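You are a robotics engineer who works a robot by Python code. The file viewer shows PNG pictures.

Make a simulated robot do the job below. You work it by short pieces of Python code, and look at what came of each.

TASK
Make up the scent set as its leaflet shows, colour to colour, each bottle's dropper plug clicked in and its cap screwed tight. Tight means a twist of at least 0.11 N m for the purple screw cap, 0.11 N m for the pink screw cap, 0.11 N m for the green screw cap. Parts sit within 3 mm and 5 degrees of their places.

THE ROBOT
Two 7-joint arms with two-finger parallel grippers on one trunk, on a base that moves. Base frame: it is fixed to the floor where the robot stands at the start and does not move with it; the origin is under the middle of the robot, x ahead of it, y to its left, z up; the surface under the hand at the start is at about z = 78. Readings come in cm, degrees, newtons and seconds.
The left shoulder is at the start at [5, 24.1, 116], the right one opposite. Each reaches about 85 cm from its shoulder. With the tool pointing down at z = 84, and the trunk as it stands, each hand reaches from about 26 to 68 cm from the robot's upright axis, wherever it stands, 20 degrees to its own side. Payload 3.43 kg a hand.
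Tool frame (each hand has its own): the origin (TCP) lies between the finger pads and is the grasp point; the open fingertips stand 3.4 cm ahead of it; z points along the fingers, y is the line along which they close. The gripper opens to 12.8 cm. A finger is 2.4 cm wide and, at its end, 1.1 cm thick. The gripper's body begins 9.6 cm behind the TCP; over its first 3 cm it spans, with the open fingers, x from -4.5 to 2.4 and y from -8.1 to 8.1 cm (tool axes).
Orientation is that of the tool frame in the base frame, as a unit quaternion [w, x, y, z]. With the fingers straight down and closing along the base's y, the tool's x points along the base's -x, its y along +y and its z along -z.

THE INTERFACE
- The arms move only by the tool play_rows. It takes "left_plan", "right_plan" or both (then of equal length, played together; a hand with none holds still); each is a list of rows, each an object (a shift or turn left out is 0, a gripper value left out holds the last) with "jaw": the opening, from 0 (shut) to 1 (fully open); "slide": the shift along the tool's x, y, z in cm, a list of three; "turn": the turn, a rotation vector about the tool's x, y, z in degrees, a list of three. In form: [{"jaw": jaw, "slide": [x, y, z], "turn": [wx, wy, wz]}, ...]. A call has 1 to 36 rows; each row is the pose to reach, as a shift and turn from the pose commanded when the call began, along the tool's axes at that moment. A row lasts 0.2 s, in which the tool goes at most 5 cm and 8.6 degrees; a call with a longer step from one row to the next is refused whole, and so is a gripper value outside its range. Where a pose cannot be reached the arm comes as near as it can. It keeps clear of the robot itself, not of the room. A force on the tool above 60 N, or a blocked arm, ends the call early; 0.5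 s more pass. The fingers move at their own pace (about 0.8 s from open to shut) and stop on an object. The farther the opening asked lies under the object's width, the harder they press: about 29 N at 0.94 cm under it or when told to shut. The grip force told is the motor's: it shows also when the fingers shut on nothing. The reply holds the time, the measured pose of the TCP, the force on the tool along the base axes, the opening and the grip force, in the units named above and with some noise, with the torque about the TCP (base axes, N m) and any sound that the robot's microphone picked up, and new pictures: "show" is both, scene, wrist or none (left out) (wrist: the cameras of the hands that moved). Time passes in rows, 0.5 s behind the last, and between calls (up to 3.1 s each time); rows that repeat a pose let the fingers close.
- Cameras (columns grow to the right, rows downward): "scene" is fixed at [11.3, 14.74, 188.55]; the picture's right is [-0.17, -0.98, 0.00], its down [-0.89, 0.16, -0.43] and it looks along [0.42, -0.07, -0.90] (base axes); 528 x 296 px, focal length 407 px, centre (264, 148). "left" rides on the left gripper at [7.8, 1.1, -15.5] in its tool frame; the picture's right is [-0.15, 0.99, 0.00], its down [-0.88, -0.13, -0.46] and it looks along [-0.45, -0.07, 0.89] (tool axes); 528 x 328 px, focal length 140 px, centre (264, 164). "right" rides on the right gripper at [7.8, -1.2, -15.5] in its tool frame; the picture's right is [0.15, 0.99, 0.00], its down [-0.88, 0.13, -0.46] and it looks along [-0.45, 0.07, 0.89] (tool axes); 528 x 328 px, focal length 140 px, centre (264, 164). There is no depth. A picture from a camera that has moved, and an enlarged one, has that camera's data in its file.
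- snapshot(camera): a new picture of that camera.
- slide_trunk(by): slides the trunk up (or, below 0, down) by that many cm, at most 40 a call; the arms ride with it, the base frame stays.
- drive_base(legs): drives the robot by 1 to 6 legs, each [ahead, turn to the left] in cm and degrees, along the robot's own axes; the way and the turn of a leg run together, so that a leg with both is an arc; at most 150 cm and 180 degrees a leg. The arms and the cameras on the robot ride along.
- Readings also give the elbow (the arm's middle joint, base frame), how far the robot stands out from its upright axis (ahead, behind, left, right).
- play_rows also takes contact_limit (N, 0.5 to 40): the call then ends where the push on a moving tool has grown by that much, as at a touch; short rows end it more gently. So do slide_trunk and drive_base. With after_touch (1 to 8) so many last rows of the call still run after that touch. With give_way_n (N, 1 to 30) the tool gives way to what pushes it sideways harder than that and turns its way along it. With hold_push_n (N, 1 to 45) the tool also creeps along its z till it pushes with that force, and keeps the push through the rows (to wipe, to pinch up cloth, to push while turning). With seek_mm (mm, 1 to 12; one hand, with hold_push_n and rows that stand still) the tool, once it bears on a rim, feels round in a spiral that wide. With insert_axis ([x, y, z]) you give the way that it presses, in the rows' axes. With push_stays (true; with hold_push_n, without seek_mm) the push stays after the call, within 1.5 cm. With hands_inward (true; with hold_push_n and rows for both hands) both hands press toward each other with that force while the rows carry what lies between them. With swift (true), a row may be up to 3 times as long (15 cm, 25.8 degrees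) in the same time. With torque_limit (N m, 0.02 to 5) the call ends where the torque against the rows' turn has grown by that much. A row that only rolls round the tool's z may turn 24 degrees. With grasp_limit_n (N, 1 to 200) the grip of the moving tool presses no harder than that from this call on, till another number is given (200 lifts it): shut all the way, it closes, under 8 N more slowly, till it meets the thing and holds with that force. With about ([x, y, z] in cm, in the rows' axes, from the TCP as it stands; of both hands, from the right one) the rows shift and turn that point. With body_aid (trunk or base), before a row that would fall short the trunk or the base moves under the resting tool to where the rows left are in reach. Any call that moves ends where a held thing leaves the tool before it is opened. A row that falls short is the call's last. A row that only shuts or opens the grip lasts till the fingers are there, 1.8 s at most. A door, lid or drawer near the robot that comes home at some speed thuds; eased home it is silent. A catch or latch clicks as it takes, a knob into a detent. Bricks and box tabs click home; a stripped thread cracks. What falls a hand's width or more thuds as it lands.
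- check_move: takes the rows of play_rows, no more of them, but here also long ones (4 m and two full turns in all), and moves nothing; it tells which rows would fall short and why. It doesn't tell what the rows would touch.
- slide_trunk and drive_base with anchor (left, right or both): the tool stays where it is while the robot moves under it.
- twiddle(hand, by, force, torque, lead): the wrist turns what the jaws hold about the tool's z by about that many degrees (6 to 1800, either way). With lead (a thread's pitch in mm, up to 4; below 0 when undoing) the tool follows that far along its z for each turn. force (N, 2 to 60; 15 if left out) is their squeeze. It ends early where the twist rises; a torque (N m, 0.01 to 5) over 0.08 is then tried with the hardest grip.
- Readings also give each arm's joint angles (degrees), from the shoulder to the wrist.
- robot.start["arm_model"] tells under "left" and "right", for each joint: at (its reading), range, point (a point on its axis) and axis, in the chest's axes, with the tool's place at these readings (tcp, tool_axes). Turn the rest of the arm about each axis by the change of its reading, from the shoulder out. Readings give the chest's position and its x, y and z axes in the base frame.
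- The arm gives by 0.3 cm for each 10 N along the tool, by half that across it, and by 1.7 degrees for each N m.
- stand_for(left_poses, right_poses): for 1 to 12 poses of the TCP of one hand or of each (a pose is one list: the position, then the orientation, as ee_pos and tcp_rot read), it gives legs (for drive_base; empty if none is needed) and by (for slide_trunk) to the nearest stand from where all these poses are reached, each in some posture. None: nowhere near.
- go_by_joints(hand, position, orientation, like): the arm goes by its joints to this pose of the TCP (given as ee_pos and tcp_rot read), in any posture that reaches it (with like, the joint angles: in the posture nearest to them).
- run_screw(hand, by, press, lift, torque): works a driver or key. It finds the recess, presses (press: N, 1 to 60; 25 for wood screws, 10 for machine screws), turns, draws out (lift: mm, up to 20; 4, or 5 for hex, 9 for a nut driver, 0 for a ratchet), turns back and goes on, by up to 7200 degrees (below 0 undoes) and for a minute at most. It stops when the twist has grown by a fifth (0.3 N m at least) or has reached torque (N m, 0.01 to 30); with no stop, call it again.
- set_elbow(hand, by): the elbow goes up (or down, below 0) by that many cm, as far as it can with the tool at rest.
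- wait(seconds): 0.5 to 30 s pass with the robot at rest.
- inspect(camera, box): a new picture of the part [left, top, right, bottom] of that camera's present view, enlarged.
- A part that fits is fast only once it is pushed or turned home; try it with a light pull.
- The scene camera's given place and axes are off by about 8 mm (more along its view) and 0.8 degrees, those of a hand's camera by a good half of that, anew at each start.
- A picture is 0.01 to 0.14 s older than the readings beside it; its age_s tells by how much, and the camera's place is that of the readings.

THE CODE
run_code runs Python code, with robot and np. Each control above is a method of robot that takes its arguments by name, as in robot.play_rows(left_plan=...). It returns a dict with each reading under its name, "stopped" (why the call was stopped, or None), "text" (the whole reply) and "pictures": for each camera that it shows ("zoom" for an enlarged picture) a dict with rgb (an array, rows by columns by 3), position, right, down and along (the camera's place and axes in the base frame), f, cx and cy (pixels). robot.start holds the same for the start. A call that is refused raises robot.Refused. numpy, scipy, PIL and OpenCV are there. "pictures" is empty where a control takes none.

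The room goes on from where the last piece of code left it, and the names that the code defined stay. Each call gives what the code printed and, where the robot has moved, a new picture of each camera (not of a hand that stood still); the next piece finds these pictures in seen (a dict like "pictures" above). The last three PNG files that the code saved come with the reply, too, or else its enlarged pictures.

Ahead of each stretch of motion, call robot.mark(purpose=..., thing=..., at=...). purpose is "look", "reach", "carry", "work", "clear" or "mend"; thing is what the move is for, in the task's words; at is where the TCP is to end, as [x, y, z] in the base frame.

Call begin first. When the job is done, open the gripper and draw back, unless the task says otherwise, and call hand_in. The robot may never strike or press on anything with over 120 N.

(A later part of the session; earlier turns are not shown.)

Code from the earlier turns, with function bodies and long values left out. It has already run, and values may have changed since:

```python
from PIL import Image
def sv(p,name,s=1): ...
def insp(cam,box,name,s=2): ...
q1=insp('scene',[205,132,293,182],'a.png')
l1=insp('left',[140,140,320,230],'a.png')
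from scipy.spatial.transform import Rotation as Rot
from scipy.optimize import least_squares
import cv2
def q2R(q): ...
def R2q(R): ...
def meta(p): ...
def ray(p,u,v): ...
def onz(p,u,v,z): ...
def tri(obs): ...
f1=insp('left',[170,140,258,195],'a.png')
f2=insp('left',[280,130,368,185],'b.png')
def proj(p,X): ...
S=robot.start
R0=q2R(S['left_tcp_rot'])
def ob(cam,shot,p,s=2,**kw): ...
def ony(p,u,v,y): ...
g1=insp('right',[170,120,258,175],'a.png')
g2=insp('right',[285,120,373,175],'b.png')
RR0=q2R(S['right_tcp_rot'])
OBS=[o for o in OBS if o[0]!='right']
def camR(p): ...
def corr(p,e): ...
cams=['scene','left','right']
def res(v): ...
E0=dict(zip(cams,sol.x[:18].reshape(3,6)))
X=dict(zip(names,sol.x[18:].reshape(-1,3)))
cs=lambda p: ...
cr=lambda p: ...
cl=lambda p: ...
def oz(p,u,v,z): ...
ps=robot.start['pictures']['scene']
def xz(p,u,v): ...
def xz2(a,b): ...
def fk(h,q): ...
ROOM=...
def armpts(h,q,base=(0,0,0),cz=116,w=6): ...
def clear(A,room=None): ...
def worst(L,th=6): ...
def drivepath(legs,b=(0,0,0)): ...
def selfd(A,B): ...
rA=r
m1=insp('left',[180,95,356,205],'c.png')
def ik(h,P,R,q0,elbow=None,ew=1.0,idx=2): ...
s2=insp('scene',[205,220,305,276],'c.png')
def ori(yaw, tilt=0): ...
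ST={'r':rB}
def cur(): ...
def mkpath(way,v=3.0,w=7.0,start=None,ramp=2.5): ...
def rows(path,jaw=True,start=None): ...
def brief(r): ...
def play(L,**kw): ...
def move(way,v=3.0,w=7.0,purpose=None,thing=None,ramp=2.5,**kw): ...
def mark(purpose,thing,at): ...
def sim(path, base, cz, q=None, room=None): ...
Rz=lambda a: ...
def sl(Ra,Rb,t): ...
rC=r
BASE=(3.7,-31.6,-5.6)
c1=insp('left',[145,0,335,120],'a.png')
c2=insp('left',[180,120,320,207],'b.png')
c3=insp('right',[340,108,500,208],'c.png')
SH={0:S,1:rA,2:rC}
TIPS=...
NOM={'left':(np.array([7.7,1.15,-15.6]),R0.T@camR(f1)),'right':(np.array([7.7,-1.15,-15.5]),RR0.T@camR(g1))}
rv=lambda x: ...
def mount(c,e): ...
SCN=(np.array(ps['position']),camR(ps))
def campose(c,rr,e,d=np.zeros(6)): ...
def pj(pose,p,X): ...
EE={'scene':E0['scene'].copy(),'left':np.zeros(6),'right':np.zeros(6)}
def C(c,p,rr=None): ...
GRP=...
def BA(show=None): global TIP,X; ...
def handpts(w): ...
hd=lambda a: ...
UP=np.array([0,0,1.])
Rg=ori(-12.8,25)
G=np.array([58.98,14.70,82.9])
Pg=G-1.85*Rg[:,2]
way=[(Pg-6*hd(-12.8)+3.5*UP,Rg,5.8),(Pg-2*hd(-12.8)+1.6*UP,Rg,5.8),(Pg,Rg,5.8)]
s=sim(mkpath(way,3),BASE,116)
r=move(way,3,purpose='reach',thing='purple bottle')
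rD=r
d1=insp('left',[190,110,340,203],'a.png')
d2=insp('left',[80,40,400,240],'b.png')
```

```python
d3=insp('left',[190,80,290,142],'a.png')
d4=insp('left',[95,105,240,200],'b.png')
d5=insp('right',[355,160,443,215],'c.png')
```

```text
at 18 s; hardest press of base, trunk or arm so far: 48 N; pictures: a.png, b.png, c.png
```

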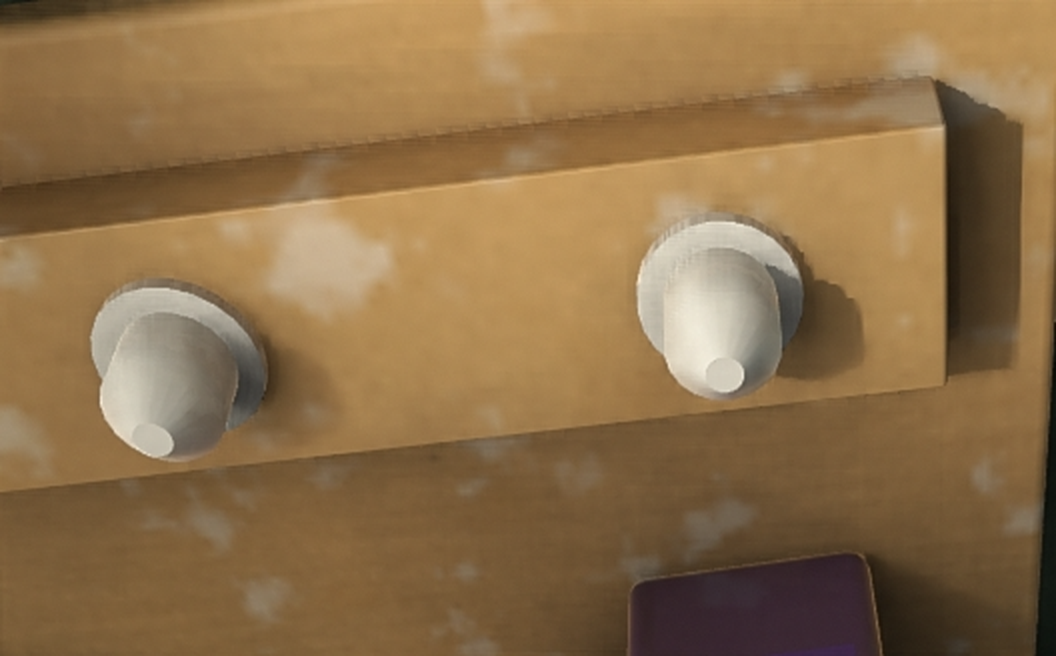

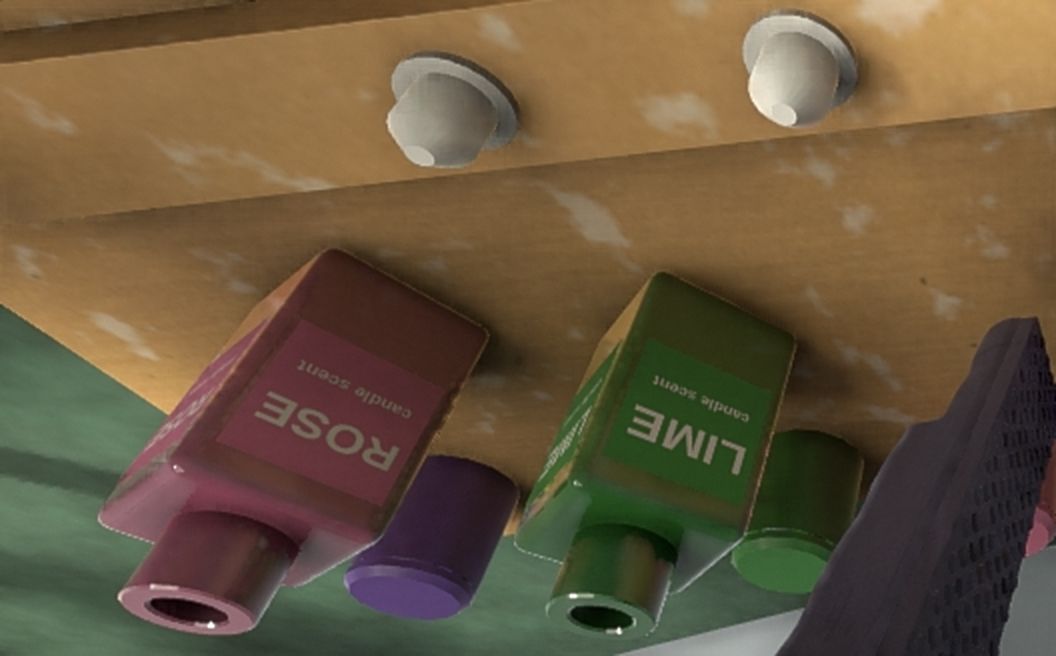

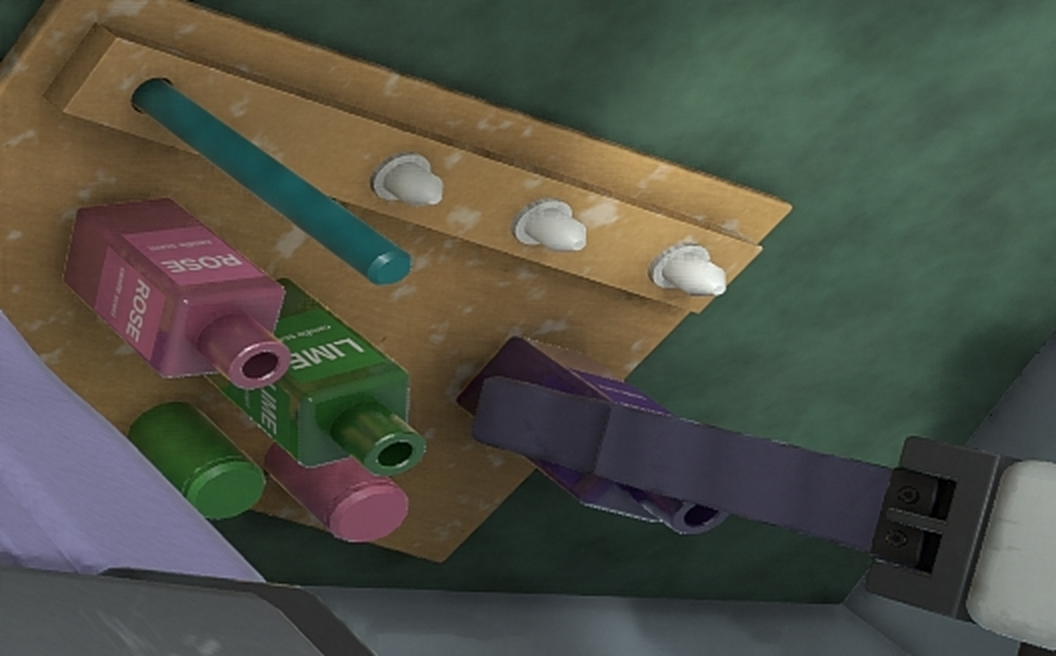

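```python
SH[3]=rD
OBS=[o for o in OBS if not (o[0]=='right' and o[1]==2 and o[3] in('plug1','plug2','plug3','pinkNeck','greenNeck','capP','capG','stickTop','bNL')) and not (o[0]=='right' and o[3]=='capV')]
ob('left',3,d3,plug1=(724,375),plug2=(152,440),sNL=(945,126),sFL=(945,385))
ob('left',3,d4,plug3=(419,156),pinkNeck=(187,610),greenNeck=(602,614),capV=(408,595),capG=(785,568))
ob('left',3,d1,purpNeck=(527,505),bFL=(678,426))
ob('left',3,d2,bNL=(700,98))
ob('right',2,d5,plug3=(435,194),plug2=(578,238),plug1=(718,283),pinkNeck=(260,364),greenNeck=(395,452),capP=(370,512),capG=(226,491),stickTop=(389,266),bNL=(793,206),bFL=(442,563),sNL=(763,246),sFL=(697,313),sNR=(118,37),sFR=(63,112))
ob('scene',0,q1,bFL=(139,54))
TIPS+=[('left',d1,(361,289),1,-2.955),('left',d1,(386,388),-1,-2.955),('left',d1,(656,246),1,2.955)]
Dd=BA();print(Dd)
def circ(c,r,n=48): 
    t=np.linspace(0,2*np.pi,n);return np.array(c)+np.c_[r*np.cos(t),r*np.sin(t),0*t]
def sq(c,a,yaw): return np.array(c)+np.array([[1,1,0],[-1,1,0],[-1,-1,0],[1,-1,0],[1,1,0]])*a/2@Rz(yaw).T
def draw(cam,p,rr,lines,name,d=np.zeros(6)):
    h,w=p['rgb'].shape[:2];im=np.ascontiguousarray(np.array(Image.fromarray(p['rgb']).resize((2*w,2*h),Image.LANCZOS)));cp=campose(cam,rr,EE[cam],d)
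    for L in lines: cv2.polylines(im,[np.round((2*pj(cp,p,L)-.5)*16).astype(np.int32)],False,(255,255,0),1,cv2.LINE_AA,4)
    Image.fromarray(im).save(name)
def bottle(n,yaw): return [circ(n,.95),circ(n,.54),sq(n-1.7*UP,3.36,yaw),sq(n-7.35*UP,3.36,yaw)]
def plug(t): return [circ(t,.17),circ(t-.5*UP,.52),circ(t-1.42*UP,.52),circ(t-1.42*UP,.8),circ(t-1.62*UP,.8)]
def cap(t): return [circ(t,1.2),circ(t-.2*UP,1.42),circ(t-3.35*UP,1.42)]
L=bottle(X['pinkNeck'],10.8)+bottle(X['greenNeck'],24.3)+bottle(X['purpNeck'],-12.8)+sum([plug(X['plug%d'%i]) for i in (1,2,3)],[])+sum([cap(X['cap'+i]) for i in 'PGV'],[])
draw('left',d4,rD,L,'a.png',Dd[('left',3)]);draw('left',d3,rD,L,'b.png',Dd[('left',3)]);draw('scene',q1,S,L,'c.png')
```

```text
{'scene': array([ 1.253,  0.353, -0.607,  0.155,  0.746,  0.376]), 'left': array([0.207, 0.12 , 0.139, 0.456, 0.033, 0.217]), 'right': array([-0.278, -0.042, -0.331,  0.111,  0.003,  0.175])} sd left [0.064 0.045 0.113 0.132 0.115 0.074] tip [1.154 0.04  3.286] rms 0.9798048750336471
big [('left', 0, 'gFL', array([0. , 3.2])), ('left', 0, 'bNL', array([3.9, 0.7])), ('left', 2, 'gFL', array([ 2.8, -1.6])), ('left', 2, 'purpNeck', array([3.3, 0.3])), ('right', 2, 'plug3', array([-0.2,  4.4])), ('right', 2, 'plug2', array([0.7, 6.1])), ('right', 2, 'plug1', array([0.4, 5.6]))]
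tips [ 0.3  0.5 -1.2 -0.6  0.9 -1.1  0.3  0.3  0.8  0.1 -0.   1.2 -0.6  0.1 -0.2 -0.6  0.1 -0.3 -0.1 -0.5 -0.1 -0.2  0.5 -0.2  0.1  0.  -0.  -0.1]
bFL [68.583 16.477 78.656] [0.12 0.08 0.1 ]
bFR [ 60.625 -12.258  78.649] [0.11 0.07 0.1 ]
bNL [51.354 21.177 78.652] [0.11 0.07 0.09]
bNR [43.547 -7.596 78.644] [0.09 0.05 0.09]
capG [62.349  2.491 82.187] [0.1  0.07 0.09]
capP [63.179  8.257 82.172] [0.11 0.06 0.09]
capV [59.257 -6.757 82.183] [0.09 0.06 0.1 ]
gFL [35.321  8.64  81.841] [0.09 0.05 0.1 ]
gFR [35.284  3.754 81.836] [0.09 0.04 0.1 ]
gNL [30.412  8.672 81.831] [0.09 0.05 0.1 ]
gNR [30.399  3.779 81.815] [0.09 0.04 0.1 ]
greenNeck [57.152  3.31  86.053] [0.09 0.05 0.09]
pFL [35.37  15.018 81.856] [0.1  0.05 0.1 ]
pFR [35.321 10.118 81.829] [0.09 0.05 0.1 ]
pNL [30.486 15.032 81.824] [0.09 0.05 0.1 ]
pNR [30.436 10.135 81.811] [0.09 0.05 0.1 ]
pinkNeck [53.78  -2.69  86.072] [0.09 0.05 0.09]
plug1 [53.161 16.57  81.562] [0.1  0.06 0.09]
plug2 [51.578 10.803 81.565] [0.1  0.05 0.09]
plug3 [49.997  5.045 81.567] [0.09 0.05 0.09]
purpNeck [59.164 14.783 86.082] [0.1  0.06 0.09]
rFR [36.513 -0.923 80.105] [0.09 0.04 0.1 ]
rNL [29.315 22.148 80.109] [0.1  0.06 0.1 ]
rNR [29.101 -0.893 80.1  ] [0.08 0.04 0.1 ]
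sFL [55.256 18.566 79.905] [0.1  0.06 0.09]
sFR [48.151 -7.313 79.935] [0.09 0.05 0.09]
sNL [52.382 19.354 79.93 ] [0.1  0.06 0.09]
sNR [45.27  -6.539 79.925] [0.08 0.05 0.09]
stickBot [47.349 -4.574 79.948] [0.09 0.05 0.09]
stickTop [47.33  -4.596 90.086] [0.08 0.04 0.09]
tube [32.774  0.917 82.401] [0.08 0.04 0.1 ]
vFL [35.445 21.375 81.829] [0.1  0.06 0.1 ]
vFR [35.395 16.454 81.829] [0.1  0.05 0.1 ]
vNL [30.544 21.419 81.822] [0.1  0.06 0.1 ]
vNR [30.49  16.488 81.814] [0.09 0.05 0.1 ]
{('left', 0): array([ 0.039,  0.095,  0.064, -0.008,  0.077, -0.045]), ('left', 1): array([ 0.013,  0.125,  0.015,  0.05 , -0.037,  0.055]), ('left', 2): array([-0.034, -0.029, -0.029, -0.005, -0.02 ,  0.047]), ('left', 3): array([-0.134, -0.065, -0.019, -0.022,  0.01 , -0.07 ]), ('right', 0): array([ 0.018,  0.012, -0.03 , -0.05 ,  0.003, -0.075]), ('right', 2): array([ 0.002, -0.027,  0.022,  0.046, -0.006,  0.049]), ('scene', 0): array([ 0., -0.,  0.,  0.,  0., -0.])}
at 18 s; hardest press of base, trunk or arm so far: 48 N; pictures: a.png, b.png, c.png
```

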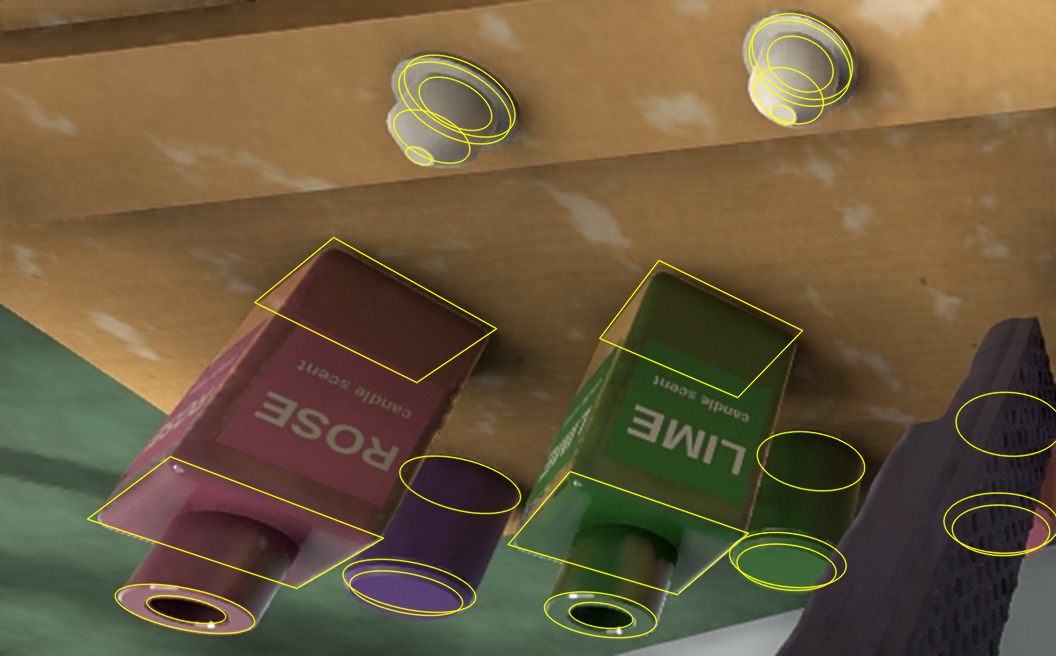

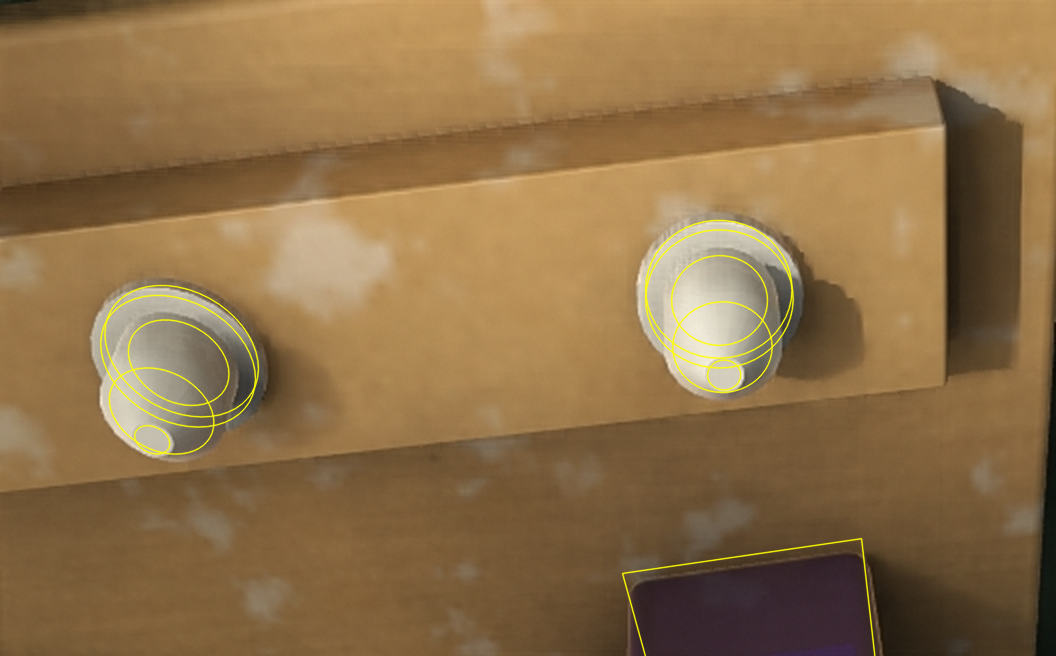

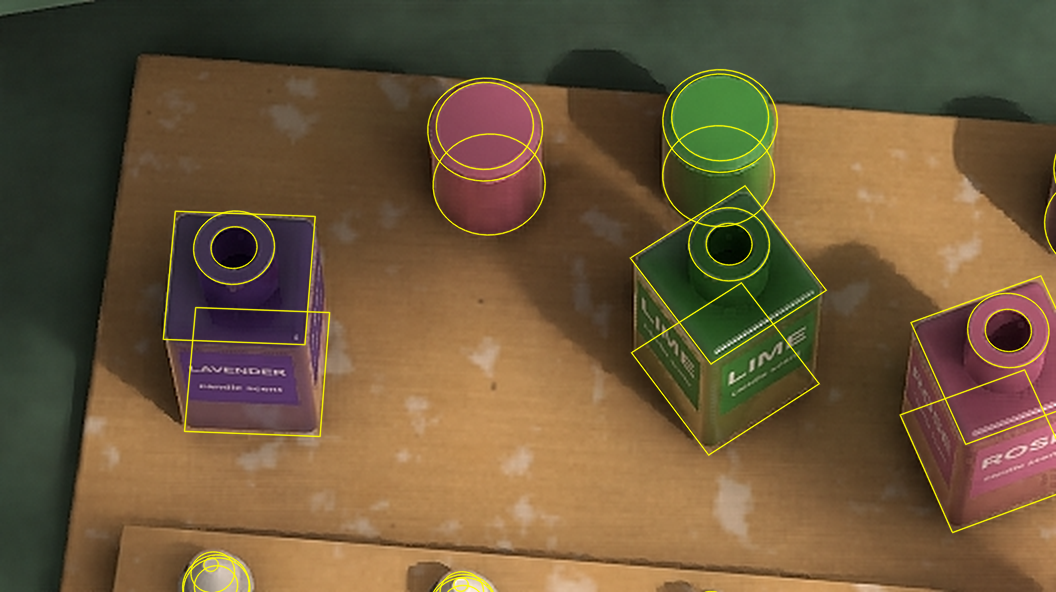

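```python
HB=7.2
def bottle(n,yaw): return [circ(n,.92),circ(n,.54),sq(n-1.7*UP,3.3,yaw),sq(n-HB*UP,3.3,yaw)]
def plug(t): return [circ(t,.17),circ(t-.5*UP,.6),circ(t-1.42*UP,.6),circ(t-1.42*UP,.9),circ(t-1.62*UP,.9)]
def cap(t): return [circ(t,1.2),circ(t-.2*UP,1.37),circ(t-3.35*UP,1.37)]
SOCK={k:np.mean([X[k+s] for s in ('FL','FR','NL','NR')],0) for k in 'vpg'};print(SOCK);RYAW=-0.5
P,R,g=cur();d=Dd[('left',3)]
nt=(rv(d[3:])@R).T@(X['purpNeck']-P-d[:3]);print('neck in tool',nt)
mark('reach','purple bottle',P+R[:,1]*nt[1])
r=play([{'slide':[0,float(nt[1]),0],'jaw':4.4/12.8},{'slide':[0,float(nt[1]),0],'jaw':2.4/12.8}])
nt[1]=0
if 2.9<r['left_grip_width']<3.5:
    P,R,g=cur();Rp=ori(RYAW,25);Ph=SOCK['v']+(0.6+HB)*UP-Rp@nt
    way=[(P+[-.2,0,1.5],R),(P+[-2.2,.5,3.8],R),((P+Ph)/2+[0,0,3],sl(R,Rp,.5)),(Ph+[1.5,0,.7],Rp),(Ph,Rp)]
    s=sim(mkpath(way,3),BASE,116);print(s,Ph)
    assert s[0].get('shelf',9)>1.5 and s[0].get('handle',9)>3
    r=move(way,3,purpose='carry',thing='purple bottle')
    e1=insp('left',[205,105,325,180],'a.png');e2=insp('right',[400,105,488,160],'b.png');e3=insp('scene',[190,220,278,270],'c.png')
```

```text
{'v': array([32.969, 18.934, 81.823]), 'p': array([32.903, 12.576, 81.83 ]), 'g': array([32.854,  6.211, 81.831])}
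neck in tool [-1.654 -0.063 -1.066]
clock: 19.4 | ee_pos: [58.14, 14.87, 84.5] | ft_force: [-0.6, -0.3, 0.9] | torque: [0.0, -0.01, -0.05] | grip_width: 3.32 | grasp_force: 26.7 | joint angles: [12.5, 59.0, 0.2, 88.7, 62.4, -77.5, -8.1] | elbow: [18.63, 17.98, 100.9] | left joints allow a turn about the tool's z of: [170.0, -270.0] | cz 115.96
   yaw -12.5 z axis [ 0.408 -0.094 -0.908]
({'handle': 5.3, 'shelf': 3.0, 'table': 3.5, 'rack': 2.6}, np.float64(0.0), array([-37.22 ,  28.699,  66.622, 128.792,  63.454, -97.561, -14.941]), array([-2.567,  9.822, 94.568])) [31.92  18.943 87.958]
clock: 22.2 | ee_pos: [32.07, 19.04, 88.0] | ft_force: [0.5, 0.4, -1.3] | torque: [0.03, -0.02, -0.03] | grip_width: 3.32 | grasp_force: 26.6 | joint angles: [-40.0, 30.1, 66.5, 128.6, 64.7, -94.8, -13.7] | elbow: [-3.39, 10.7, 95.3] | left joints allow a turn about the tool's z of: [160.0, -200.0] | cz 115.96
   yaw -0.6 z axis [ 0.425 -0.002 -0.905]
at 22 s; hardest press of base, trunk or arm so far: 48 N; pictures: scene, left, a.png, b.png, c.png
```

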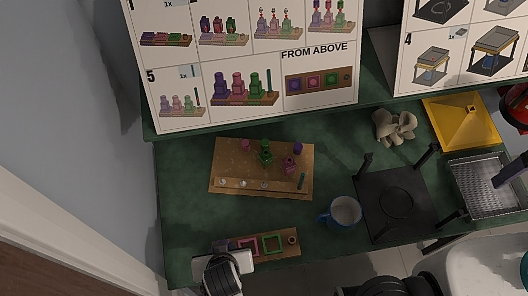

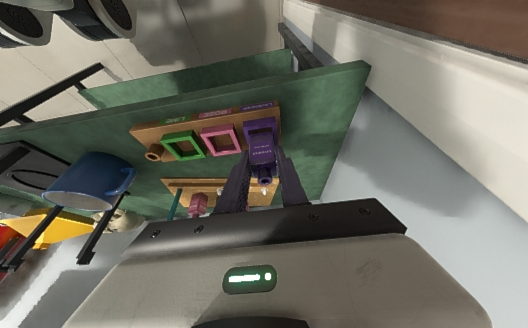

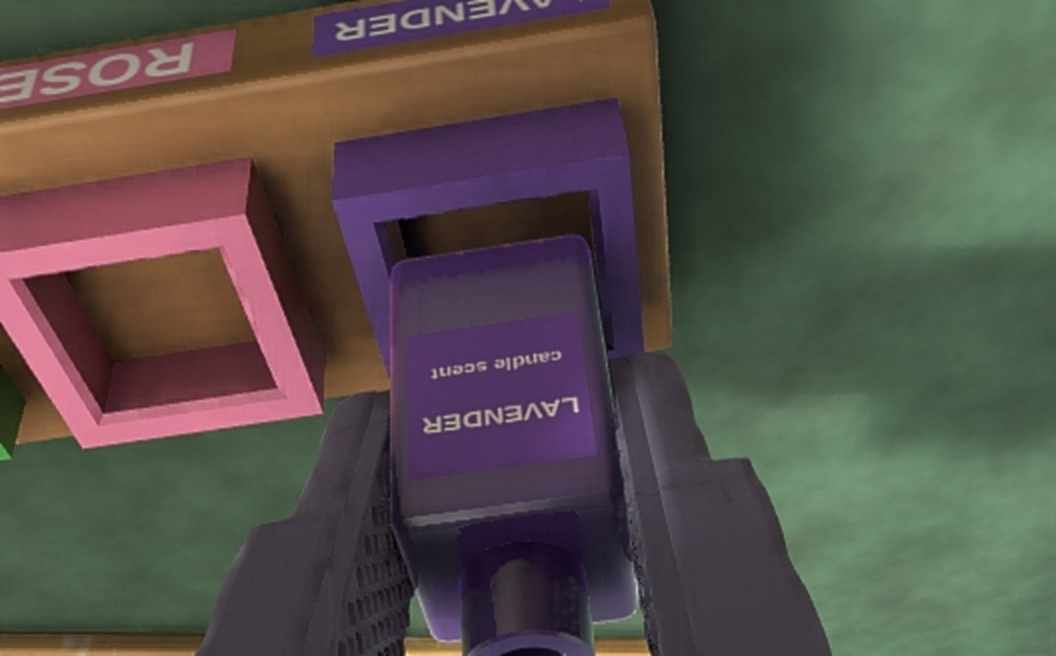

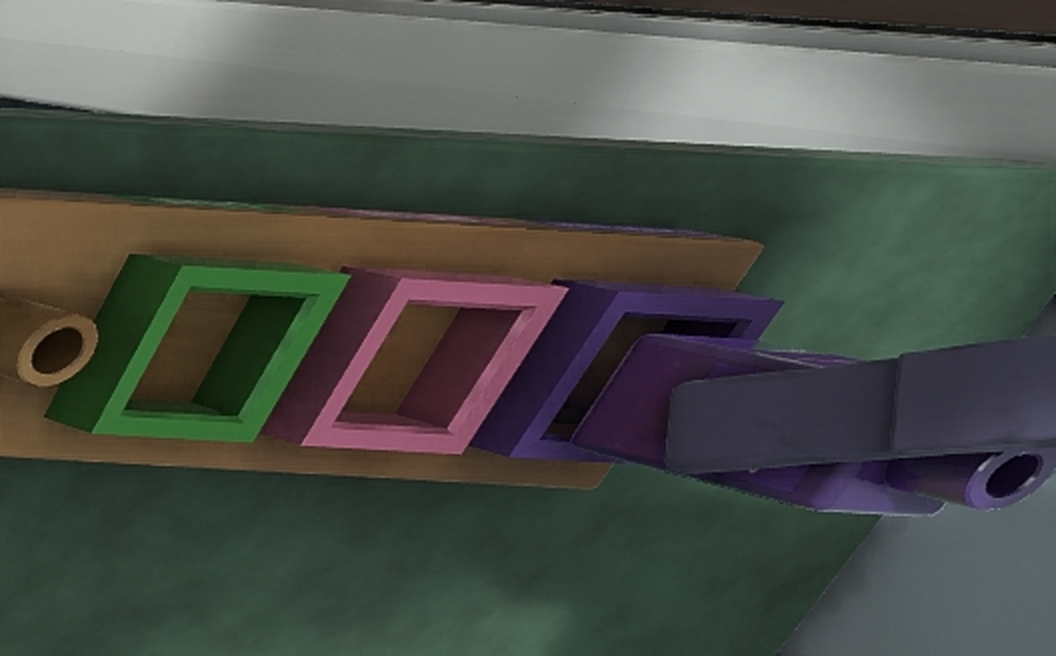

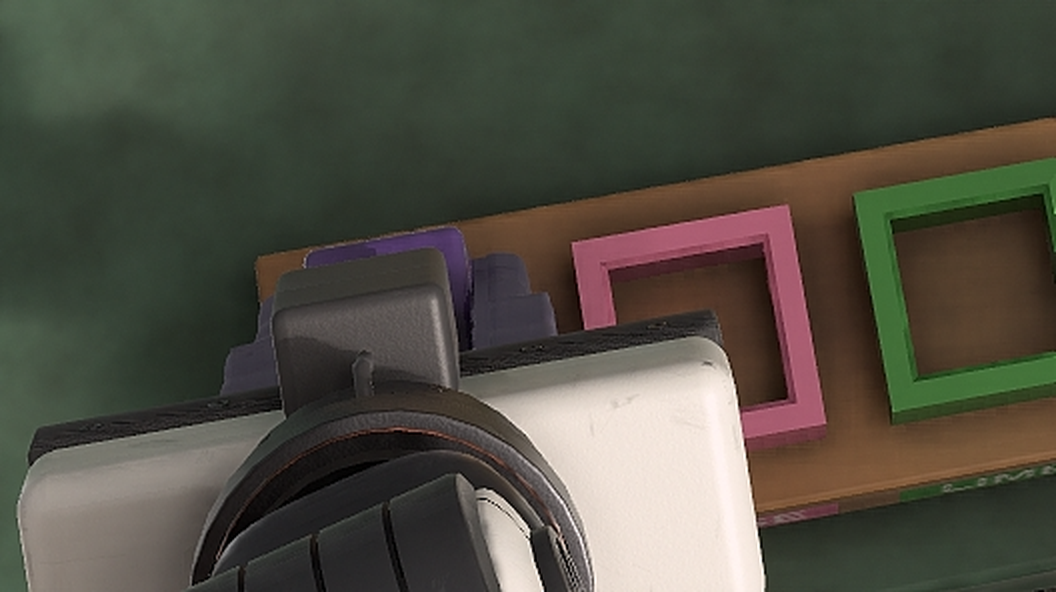

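```python
rE=r;SH[4]=rE
def fkb(rr):
    p,R_,_,_=fk('left',rr['left_joint angles']);return Rz(BASE[2])@p+[BASE[0],BASE[1],116],Rz(BASE[2])@R_
def frompic(p):
    R_=camR(p)@NOM['left'][1].T;return np.array(p['position'])-R_@NOM['left'][0],R_
for rr,p in ((rC,c1),(rD,d1),(rE,e1)):
    a,Ra=fkb(rr);b,Rb_=frompic(p);Rm=q2R(rr['left_tcp_rot'])
    print(rr['left_ee_pos'],'fk',a-rr['left_ee_pos'],np.degrees(Rot.from_matrix(Ra@Rm.T).as_rotvec()),'pic',b-rr['left_ee_pos'],np.degrees(Rot.from_matrix(Rb_@Rm.T).as_rotvec()))
def pnp(cam,rr,obs,sig=(.1,.15)):
    def f(d):
        cp=campose(cam,rr,EE[cam],d);return np.r_[np.concatenate([(pj(cp,p,X[n])-np.array(uv)/2)/.6 for p,n,uv in obs]),d[:3]/sig[0],d[3:]/sig[1]]
    s=least_squares(f,np.zeros(6),loss='soft_l1');print('pnp',s.x,s.fun.round(1));return s.x
oo=dict(vNR=(333,199),vNL=(629,155),pNL=(245,214),pFL=(323,413),pFR=(84,449))
ob('left',4,e1,**oo)
d=pnp('left',rE,[(e1,k,v) for k,v in oo.items()])
P,R,g=cur();P=P+d[:3];R=rv(d[3:])@R
nb=P+R@nt;print('neck',nb,'bottom-socket',nb-HB*UP-SOCK['v'])
L=bottle(nb,-.6)+[sq(SOCK[k],a,RYAW) for k in 'vpg' for a in (4.9,3.7)]
draw('left',e1,rE,L,'a.png',d);draw('right',e2,rC,L,'b.png',Dd[('right',2)])
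```

```text
[38.96, 11.56, 92.97] fk [0.041 0.192 0.169] [ 0.051 -0.044  0.117] pic [-0.17   0.06   0.005] [-0.008  0.169  0.229]
[58.28, 15.13, 84.44] fk [-0.038  0.025  0.122] [-0.026  0.044 -0.008] pic [-0.188 -0.001  0.126] [ 0.155 -0.031  0.151]
[32.07, 19.04, 88.0] fk [0.049 0.036 0.03 ] [0.105 0.012 0.019] pic [-0.033 -0.146 -0.035] [ 0.11  -0.004  0.093]
pnp [-0.006 -0.154 -0.038 -0.008  0.013  0.059] [-1.3  0.7 -0.2 -0.7  0.5  0.2  0.8  0.7 -0.2 -1.3 -0.1 -1.5 -0.4 -0.1  0.1  0.4]
neck [33.108 18.873 89.63 ] bottom-socket [ 0.139 -0.061  0.607]
at 22 s; hardest press of base, trunk or arm so far: 48 N; pictures: a.png, b.png
```

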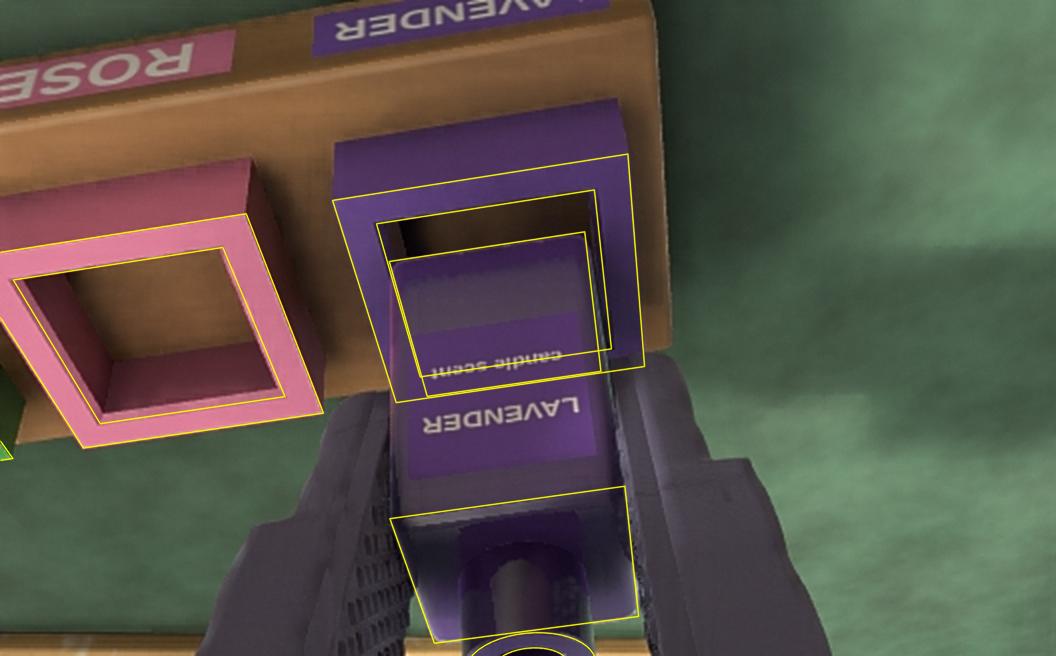

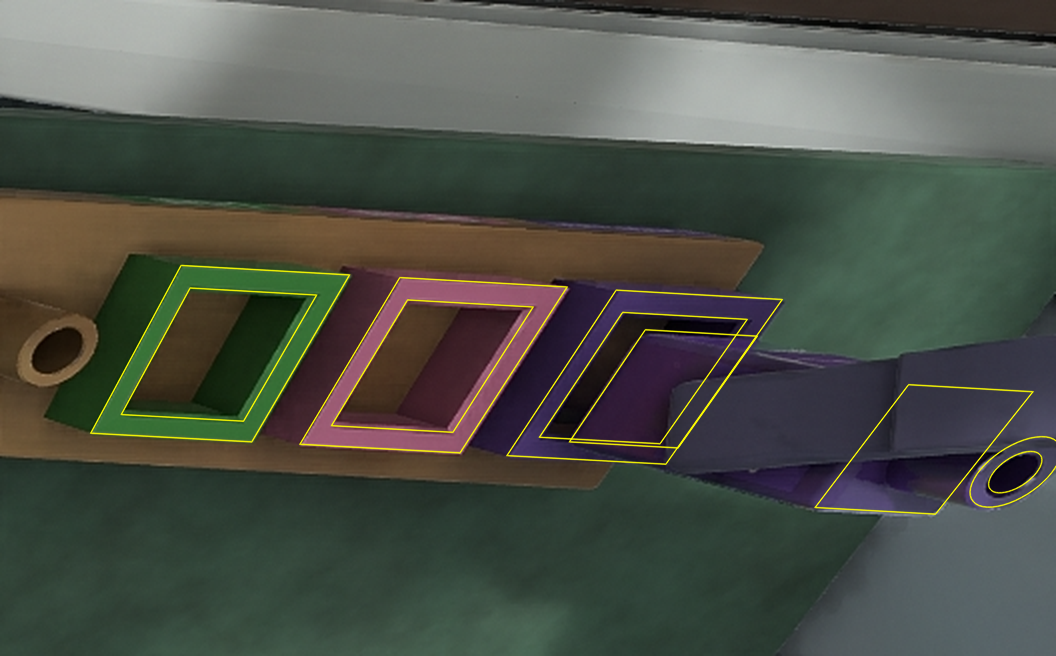

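```python
ST['est']=(P.copy(),R.copy())
def cur(): return ST['est'][0].copy(),ST['est'][1].copy(),ST['r']['left_grip_width']
def meas(r): return np.array(r['left_ee_pos']),q2R(r['left_tcp_rot'])
LOG=[]
def play(L,free=None,**kw):
    P,R,_=cur();r0=ST['r'];r=robot.play_rows(left_plan=L,**kw);ST['r']=r;brief(r);LOG.append((L,kw,r))
    Pm,Rm=meas(r);s=np.array(L[-1].get('slide',[0,0,0]),float);t=np.array(L[-1].get('turn',[0,0,0]),float)
    if free is None: free=not r['stopped'] and 'hold_push_n' not in kw and 'give_way_n' not in kw and 'about' not in kw
    if free:
        Pp=P+R@s;Rp=R@rv(t);K=min(.5,(np.linalg.norm(s)+np.linalg.norm(t)/5)/40)
        if np.linalg.norm(Pp-Pm)>.6: print('!! off by',Pm-Pp);K=1
        ST['est']=(Pp+K*(Pm-Pp),sl(Rp,Rm,K))
    else:
        a0,A0=fkb(r0);a1,A1=fkb(r);Pp=P+a1-a0;Rp=A1@A0.T@R
        K=.3 if np.linalg.norm(Pp-Pm)<.6 else 1
        ST['est']=(Pp+K*(Pm-Pp),sl(Rp,Rm,.3))
    print('   est',ST['est'][0]);return r
P,R,g=cur();Rp=ori(RYAW,25);P1=P+[-.16,.05,0]
r=move([(P1-.35*UP,R),(P1-2.6*UP,R)],v=.45,ramp=1.5,purpose='carry',thing='purple bottle',contact_limit=5)
e1=insp('left',[205,115,325,190],'a.png');e2=insp('right',[400,105,488,160],'b.png')
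```

```text
clock: 24.1 | ee_pos: [31.74, 18.99, 85.89] | ft_force: [0.3, 0.1, 0.5] | torque: [0.01, 0.01, -0.01] | grip_width: 3.32 | grasp_force: 26.6 | joint angles: [-40.4, 27.8, 64.3, 127.5, 62.6, -92.0, -16.1] | elbow: [-3.83, 9.38, 95.24] | left joints allow a turn about the tool's z of: [160.0, -200.0] | stopped in row 7 (left hand): the force on the tool changed by as much as was asked; the commanded pose now lies on the row's line, as far along as the tool got | cz 115.96
   yaw -0.5 z axis [ 0.425 -0.    -0.905]
   est [31.779 18.995 85.951]
at 24 s; hardest press of base, trunk or arm so far: 48 N; pictures: scene, left, a.png, b.png
```

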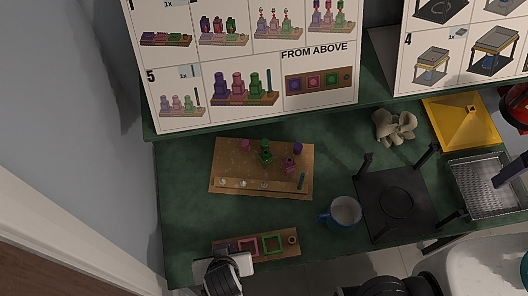

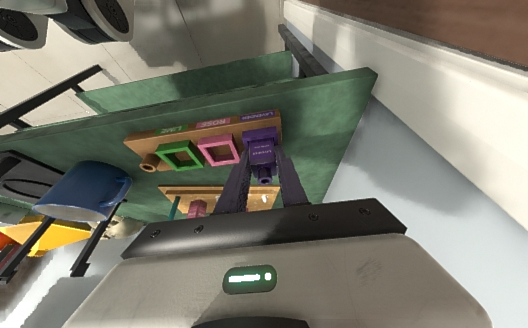

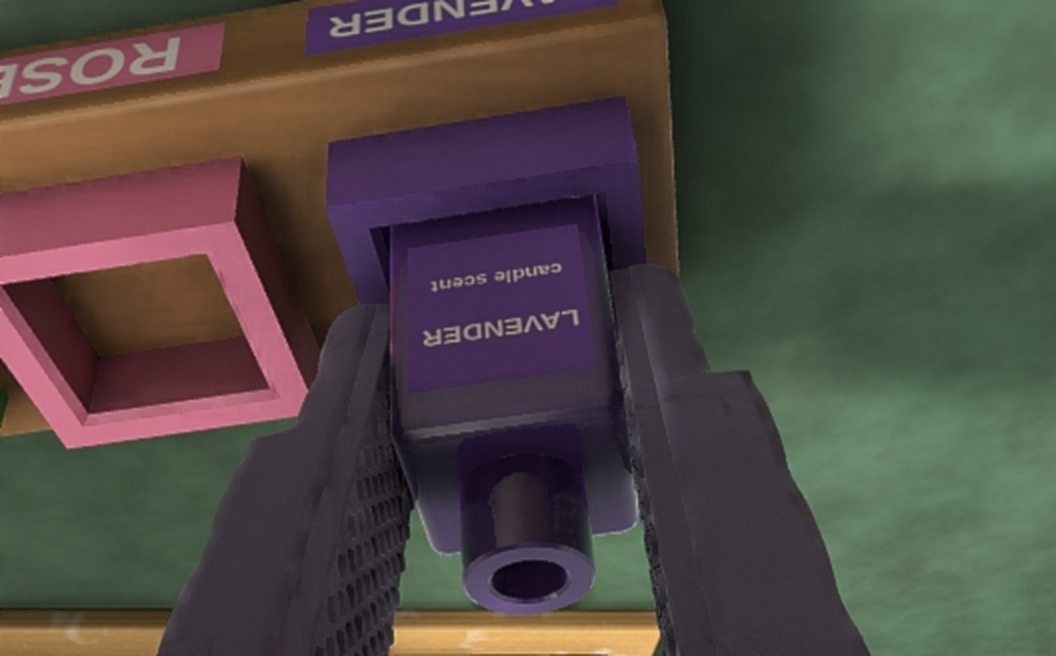

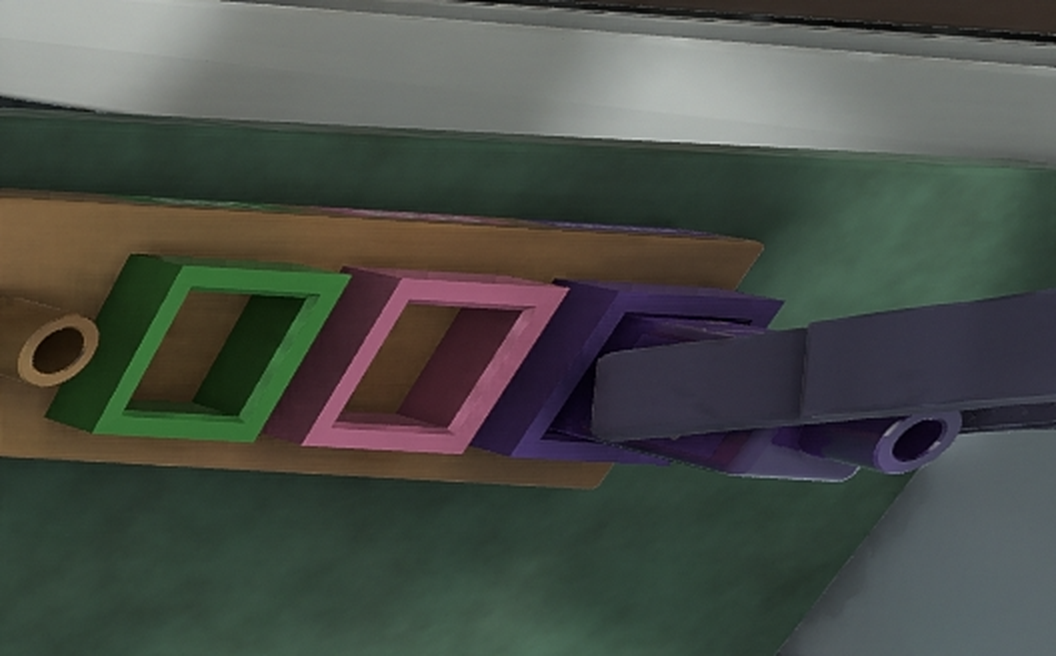

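```python
def cyl(top,r,h): return np.vstack([circ(np.array(top)-z*UP,r,20) for z in np.linspace(0,h,int(h/.4)+2)]+[np.array(top)[None]])
def botpts(n,yaw):
    L=[cyl(n,.92,1.7)]
    for z in np.linspace(1.7,HB,12):
        c=sq(n-z*UP,3.3,yaw);L+=[c[i]+np.outer(np.linspace(0,1,8),c[i+1]-c[i]) for i in range(4)]
    return np.vstack(L)
OBJ={'V':botpts(np.r_[SOCK['v'][:2],87.5],RYAW),'G':botpts(X['greenNeck'],24.3),'P':botpts(X['pinkNeck'],10.8),'stick':cyl(X['stickTop'],.58,10)}
for i in (1,2,3): OBJ['plug%d'%i]=cyl(X['plug%d'%i],.7,1.6)
for i in 'PGV': OBJ['cap'+i]=cyl(X['cap'+i],1.4,3.35)
def hboxes(w):
    B=[([-2.7,-8.1,-15],[2.7,8.1,-9.6]),([-4.5,-2.5,-15],[0,2.5,-9.6]),([2,-1.5,-19.5],[10.8,4,-14])]
    for a,b,z0,z1 in ((w/2,w/2+1.25,-.7,3.4),(w/2,w/2+2.4,-9.6,-.7)): B+=[([-1.2,a,z0],[1.2,b,z1]),([-1.2,-b,z0],[1.2,-a,z1])]
    return B
def objclear(path,skip=(),held=None):
    out={}
    for k,Q in OBJ.items():
        if k in skip: continue
        m=99;mh=99
        for p,R_,w in path:
            T=(Q-p)@R_
            for lo,hi in hboxes(w):
                d=np.maximum(np.array(lo)-T,T-np.array(hi));m=min(m,(np.linalg.norm(np.maximum(d,0),axis=1)+np.minimum(d.max(1),0)).min())
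            if held is not None: mh=min(mh,np.linalg.norm(T[:,None]-held[None],axis=2).min())
        if m<3: out[k]=round(float(m),1)
        if mh<3: out['held-'+k]=round(float(mh),1)
    return out
def chk(way,skip=(),held=None,start=None,q=None):
    path=mkpath(way,1.5,4,start=start);s=sim(path[::2]+path[-1:],BASE,116,q);o=objclear(path,skip,held);print(s,o);return s,o
rF=ST['r']
P,R,g=cur()
Rg=ori(24.3,27);G=np.r_[X['greenNeck'][:2],82.95];Pg=G-1.85*Rg[:,2]
way=[(P+[2,0,2.8],R,5.4),(P+[7,-3,5.5],sl(R,Rg,.2),5.4),(Pg-6.6*Rg[:,2]+[-1.5,2.5,0],Rg,5.4),(Pg-4.6*Rg[:,2],Rg,5.4),(Pg,Rg,5.4)]
s,o=chk(way,start=(P,R,5.4))
assert s[0].get('shelf',9)>1.8 and min(o.values())>.6
mark('clear','purple bottle',P)
play([{'jaw':5.4/12.8}])
r=move(way,3,purpose='reach',thing='green bottle');rG=r
d1=insp('left',[190,110,340,203],'a.png');d5=insp('right',[355,160,443,215],'b.png')
```

```text
({'handle': 5.9, 'shelf': 4.1, 'table': 3.0, 'rack': 0.8, 'stick': 4.2}, np.float64(0.0), array([ 18.207,  44.176, -13.604, 111.452,  28.643, -96.495,  50.646]), array([21.96 , 12.207, 95.178])) {'V': 1.0, 'G': 0.7, 'P': 1.3, 'capG': 1.2}
clock: 24.9 | ee_pos: [31.73, 18.99, 85.89] | ft_force: [-0.2, -0.2, -0.3] | mean force: [-0.09, -0.09, 0.37] | torque: [0.04, 0.0, 0.03] | grip_width: 5.42 | grasp_force: 0.1 | joint angles: [-40.4, 27.8, 64.3, 127.5, 62.6, -92.0, -16.1] | elbow: [-3.83, 9.38, 95.24] | left joints allow a turn about the tool's z of: [160.0, -200.0] | cz 115.96
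   yaw -0.6 z axis [ 0.425 -0.002 -0.905]
   est [31.779 18.995 85.951]
clock: 28.2 | ee_pos: [56.14, 3.07, 84.46] | ft_force: [0.3, 0.2, -0.2] | torque: [0.0, 0.01, -0.01] | grip_width: 5.42 | grasp_force: 0.0 | joint angles: [20.1, 50.3, -19.0, 111.7, 33.5, -93.0, 55.3] | elbow: [21.88, 14.38, 97.33] | left joints allow a turn about the tool's z of: [250.0, -180.0] | cz 115.96
   yaw 24.0 z axis [ 0.414  0.187 -0.891]
   est [56.263  3.019 84.529]
at 28 s; hardest press of base, trunk or arm so far: 48 N; pictures: scene, left, a.png, b.png
```

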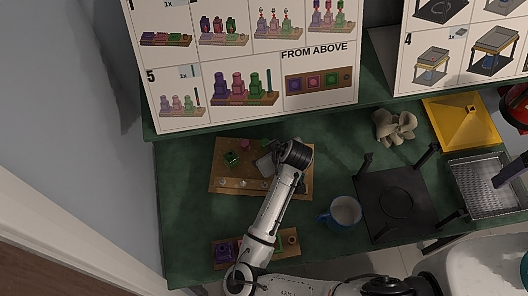

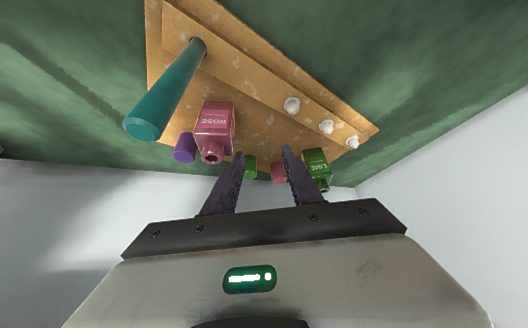

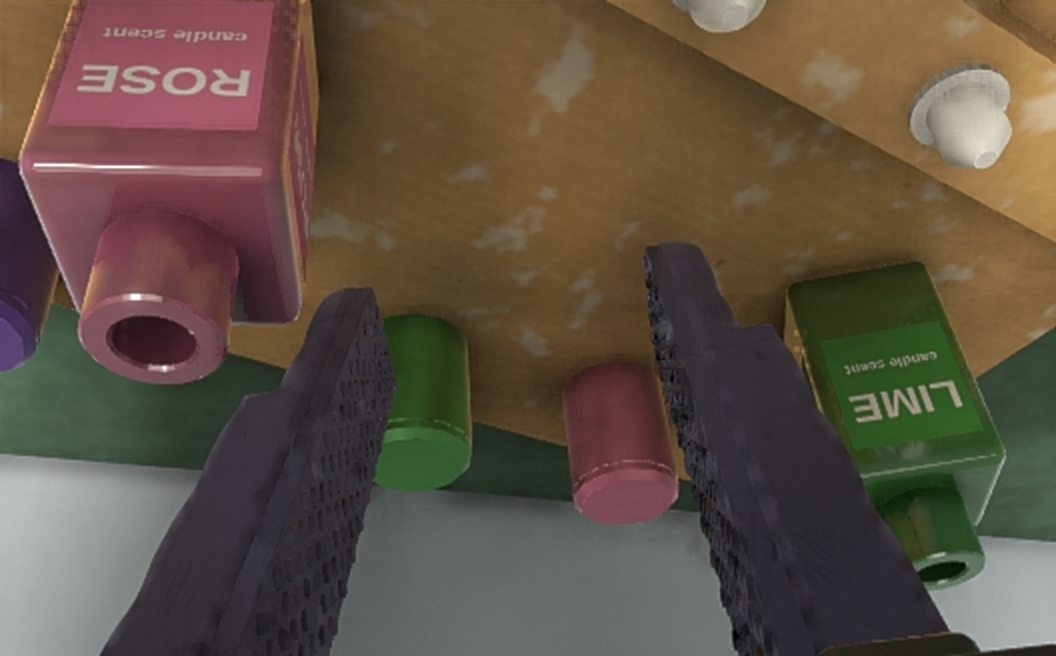

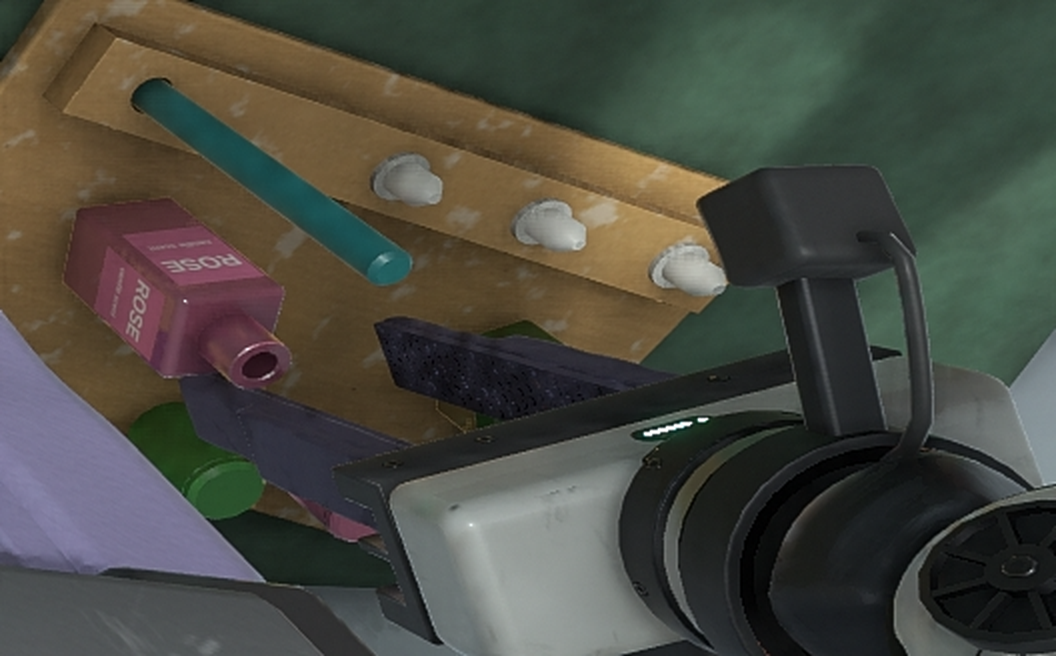

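```python
print(rG['text'])
t1=insp('scene',[205,132,293,182],'a.png');t2=insp('left',[270,130,385,201],'b.png');t3=insp('scene',[205,220,305,276],'c.png')
```

```text
clock: 28.2
left_ee_pos: [56.14, 3.07, 84.46]
left_tcp_rot: [0.228, -0.202, 0.951, 0.05]
left_ft_force: [0.3, 0.2, -0.2]
left_torque: [0.0, 0.01, -0.01]
left_grip_width: 5.42
left_grasp_force: 0.0
left_joint angles: [20.1, 50.3, -19.0, 111.7, 33.5, -93.0, 55.3]
left_elbow: [21.88, 14.38, 97.33]
right_ee_pos: [30.0, -46.85, 113.28]
right_tcp_rot: [0.0, 0.049, 0.999, 0.0]
right_ft_force: [-0.8, 0.0, -0.1]
right_torque: [-0.01, 0.0, 0.02]
right_grip_width: 12.81
right_grasp_force: 0.1
right_joint angles: [103.1, 32.0, -57.4, 122.1, -56.8, 115.3, -78.9]
right_elbow: [30.85, -73.78, 123.01]
left joints allow a turn about the tool's z of: [250.0, -180.0]
trunk travel left (down, up): [-33.0, 7.1]
robot x, y, heading: [3.86, -31.51, -5.8]
stands out: [53.0, 28.0, 55.0, 46.1]
chest position: [3.6, -31.74, 115.96]
chest axes: [[0.9952, -0.0976, 0.0], [0.0976, 0.9952, 0.0], [0.0, 0.0, 1.0]]
hardest press of base, trunk or arm so far: 48 N
stops so far: 1
at 28 s; hardest press of base, trunk or arm so far: 48 N; pictures: a.png, b.png, c.png
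```

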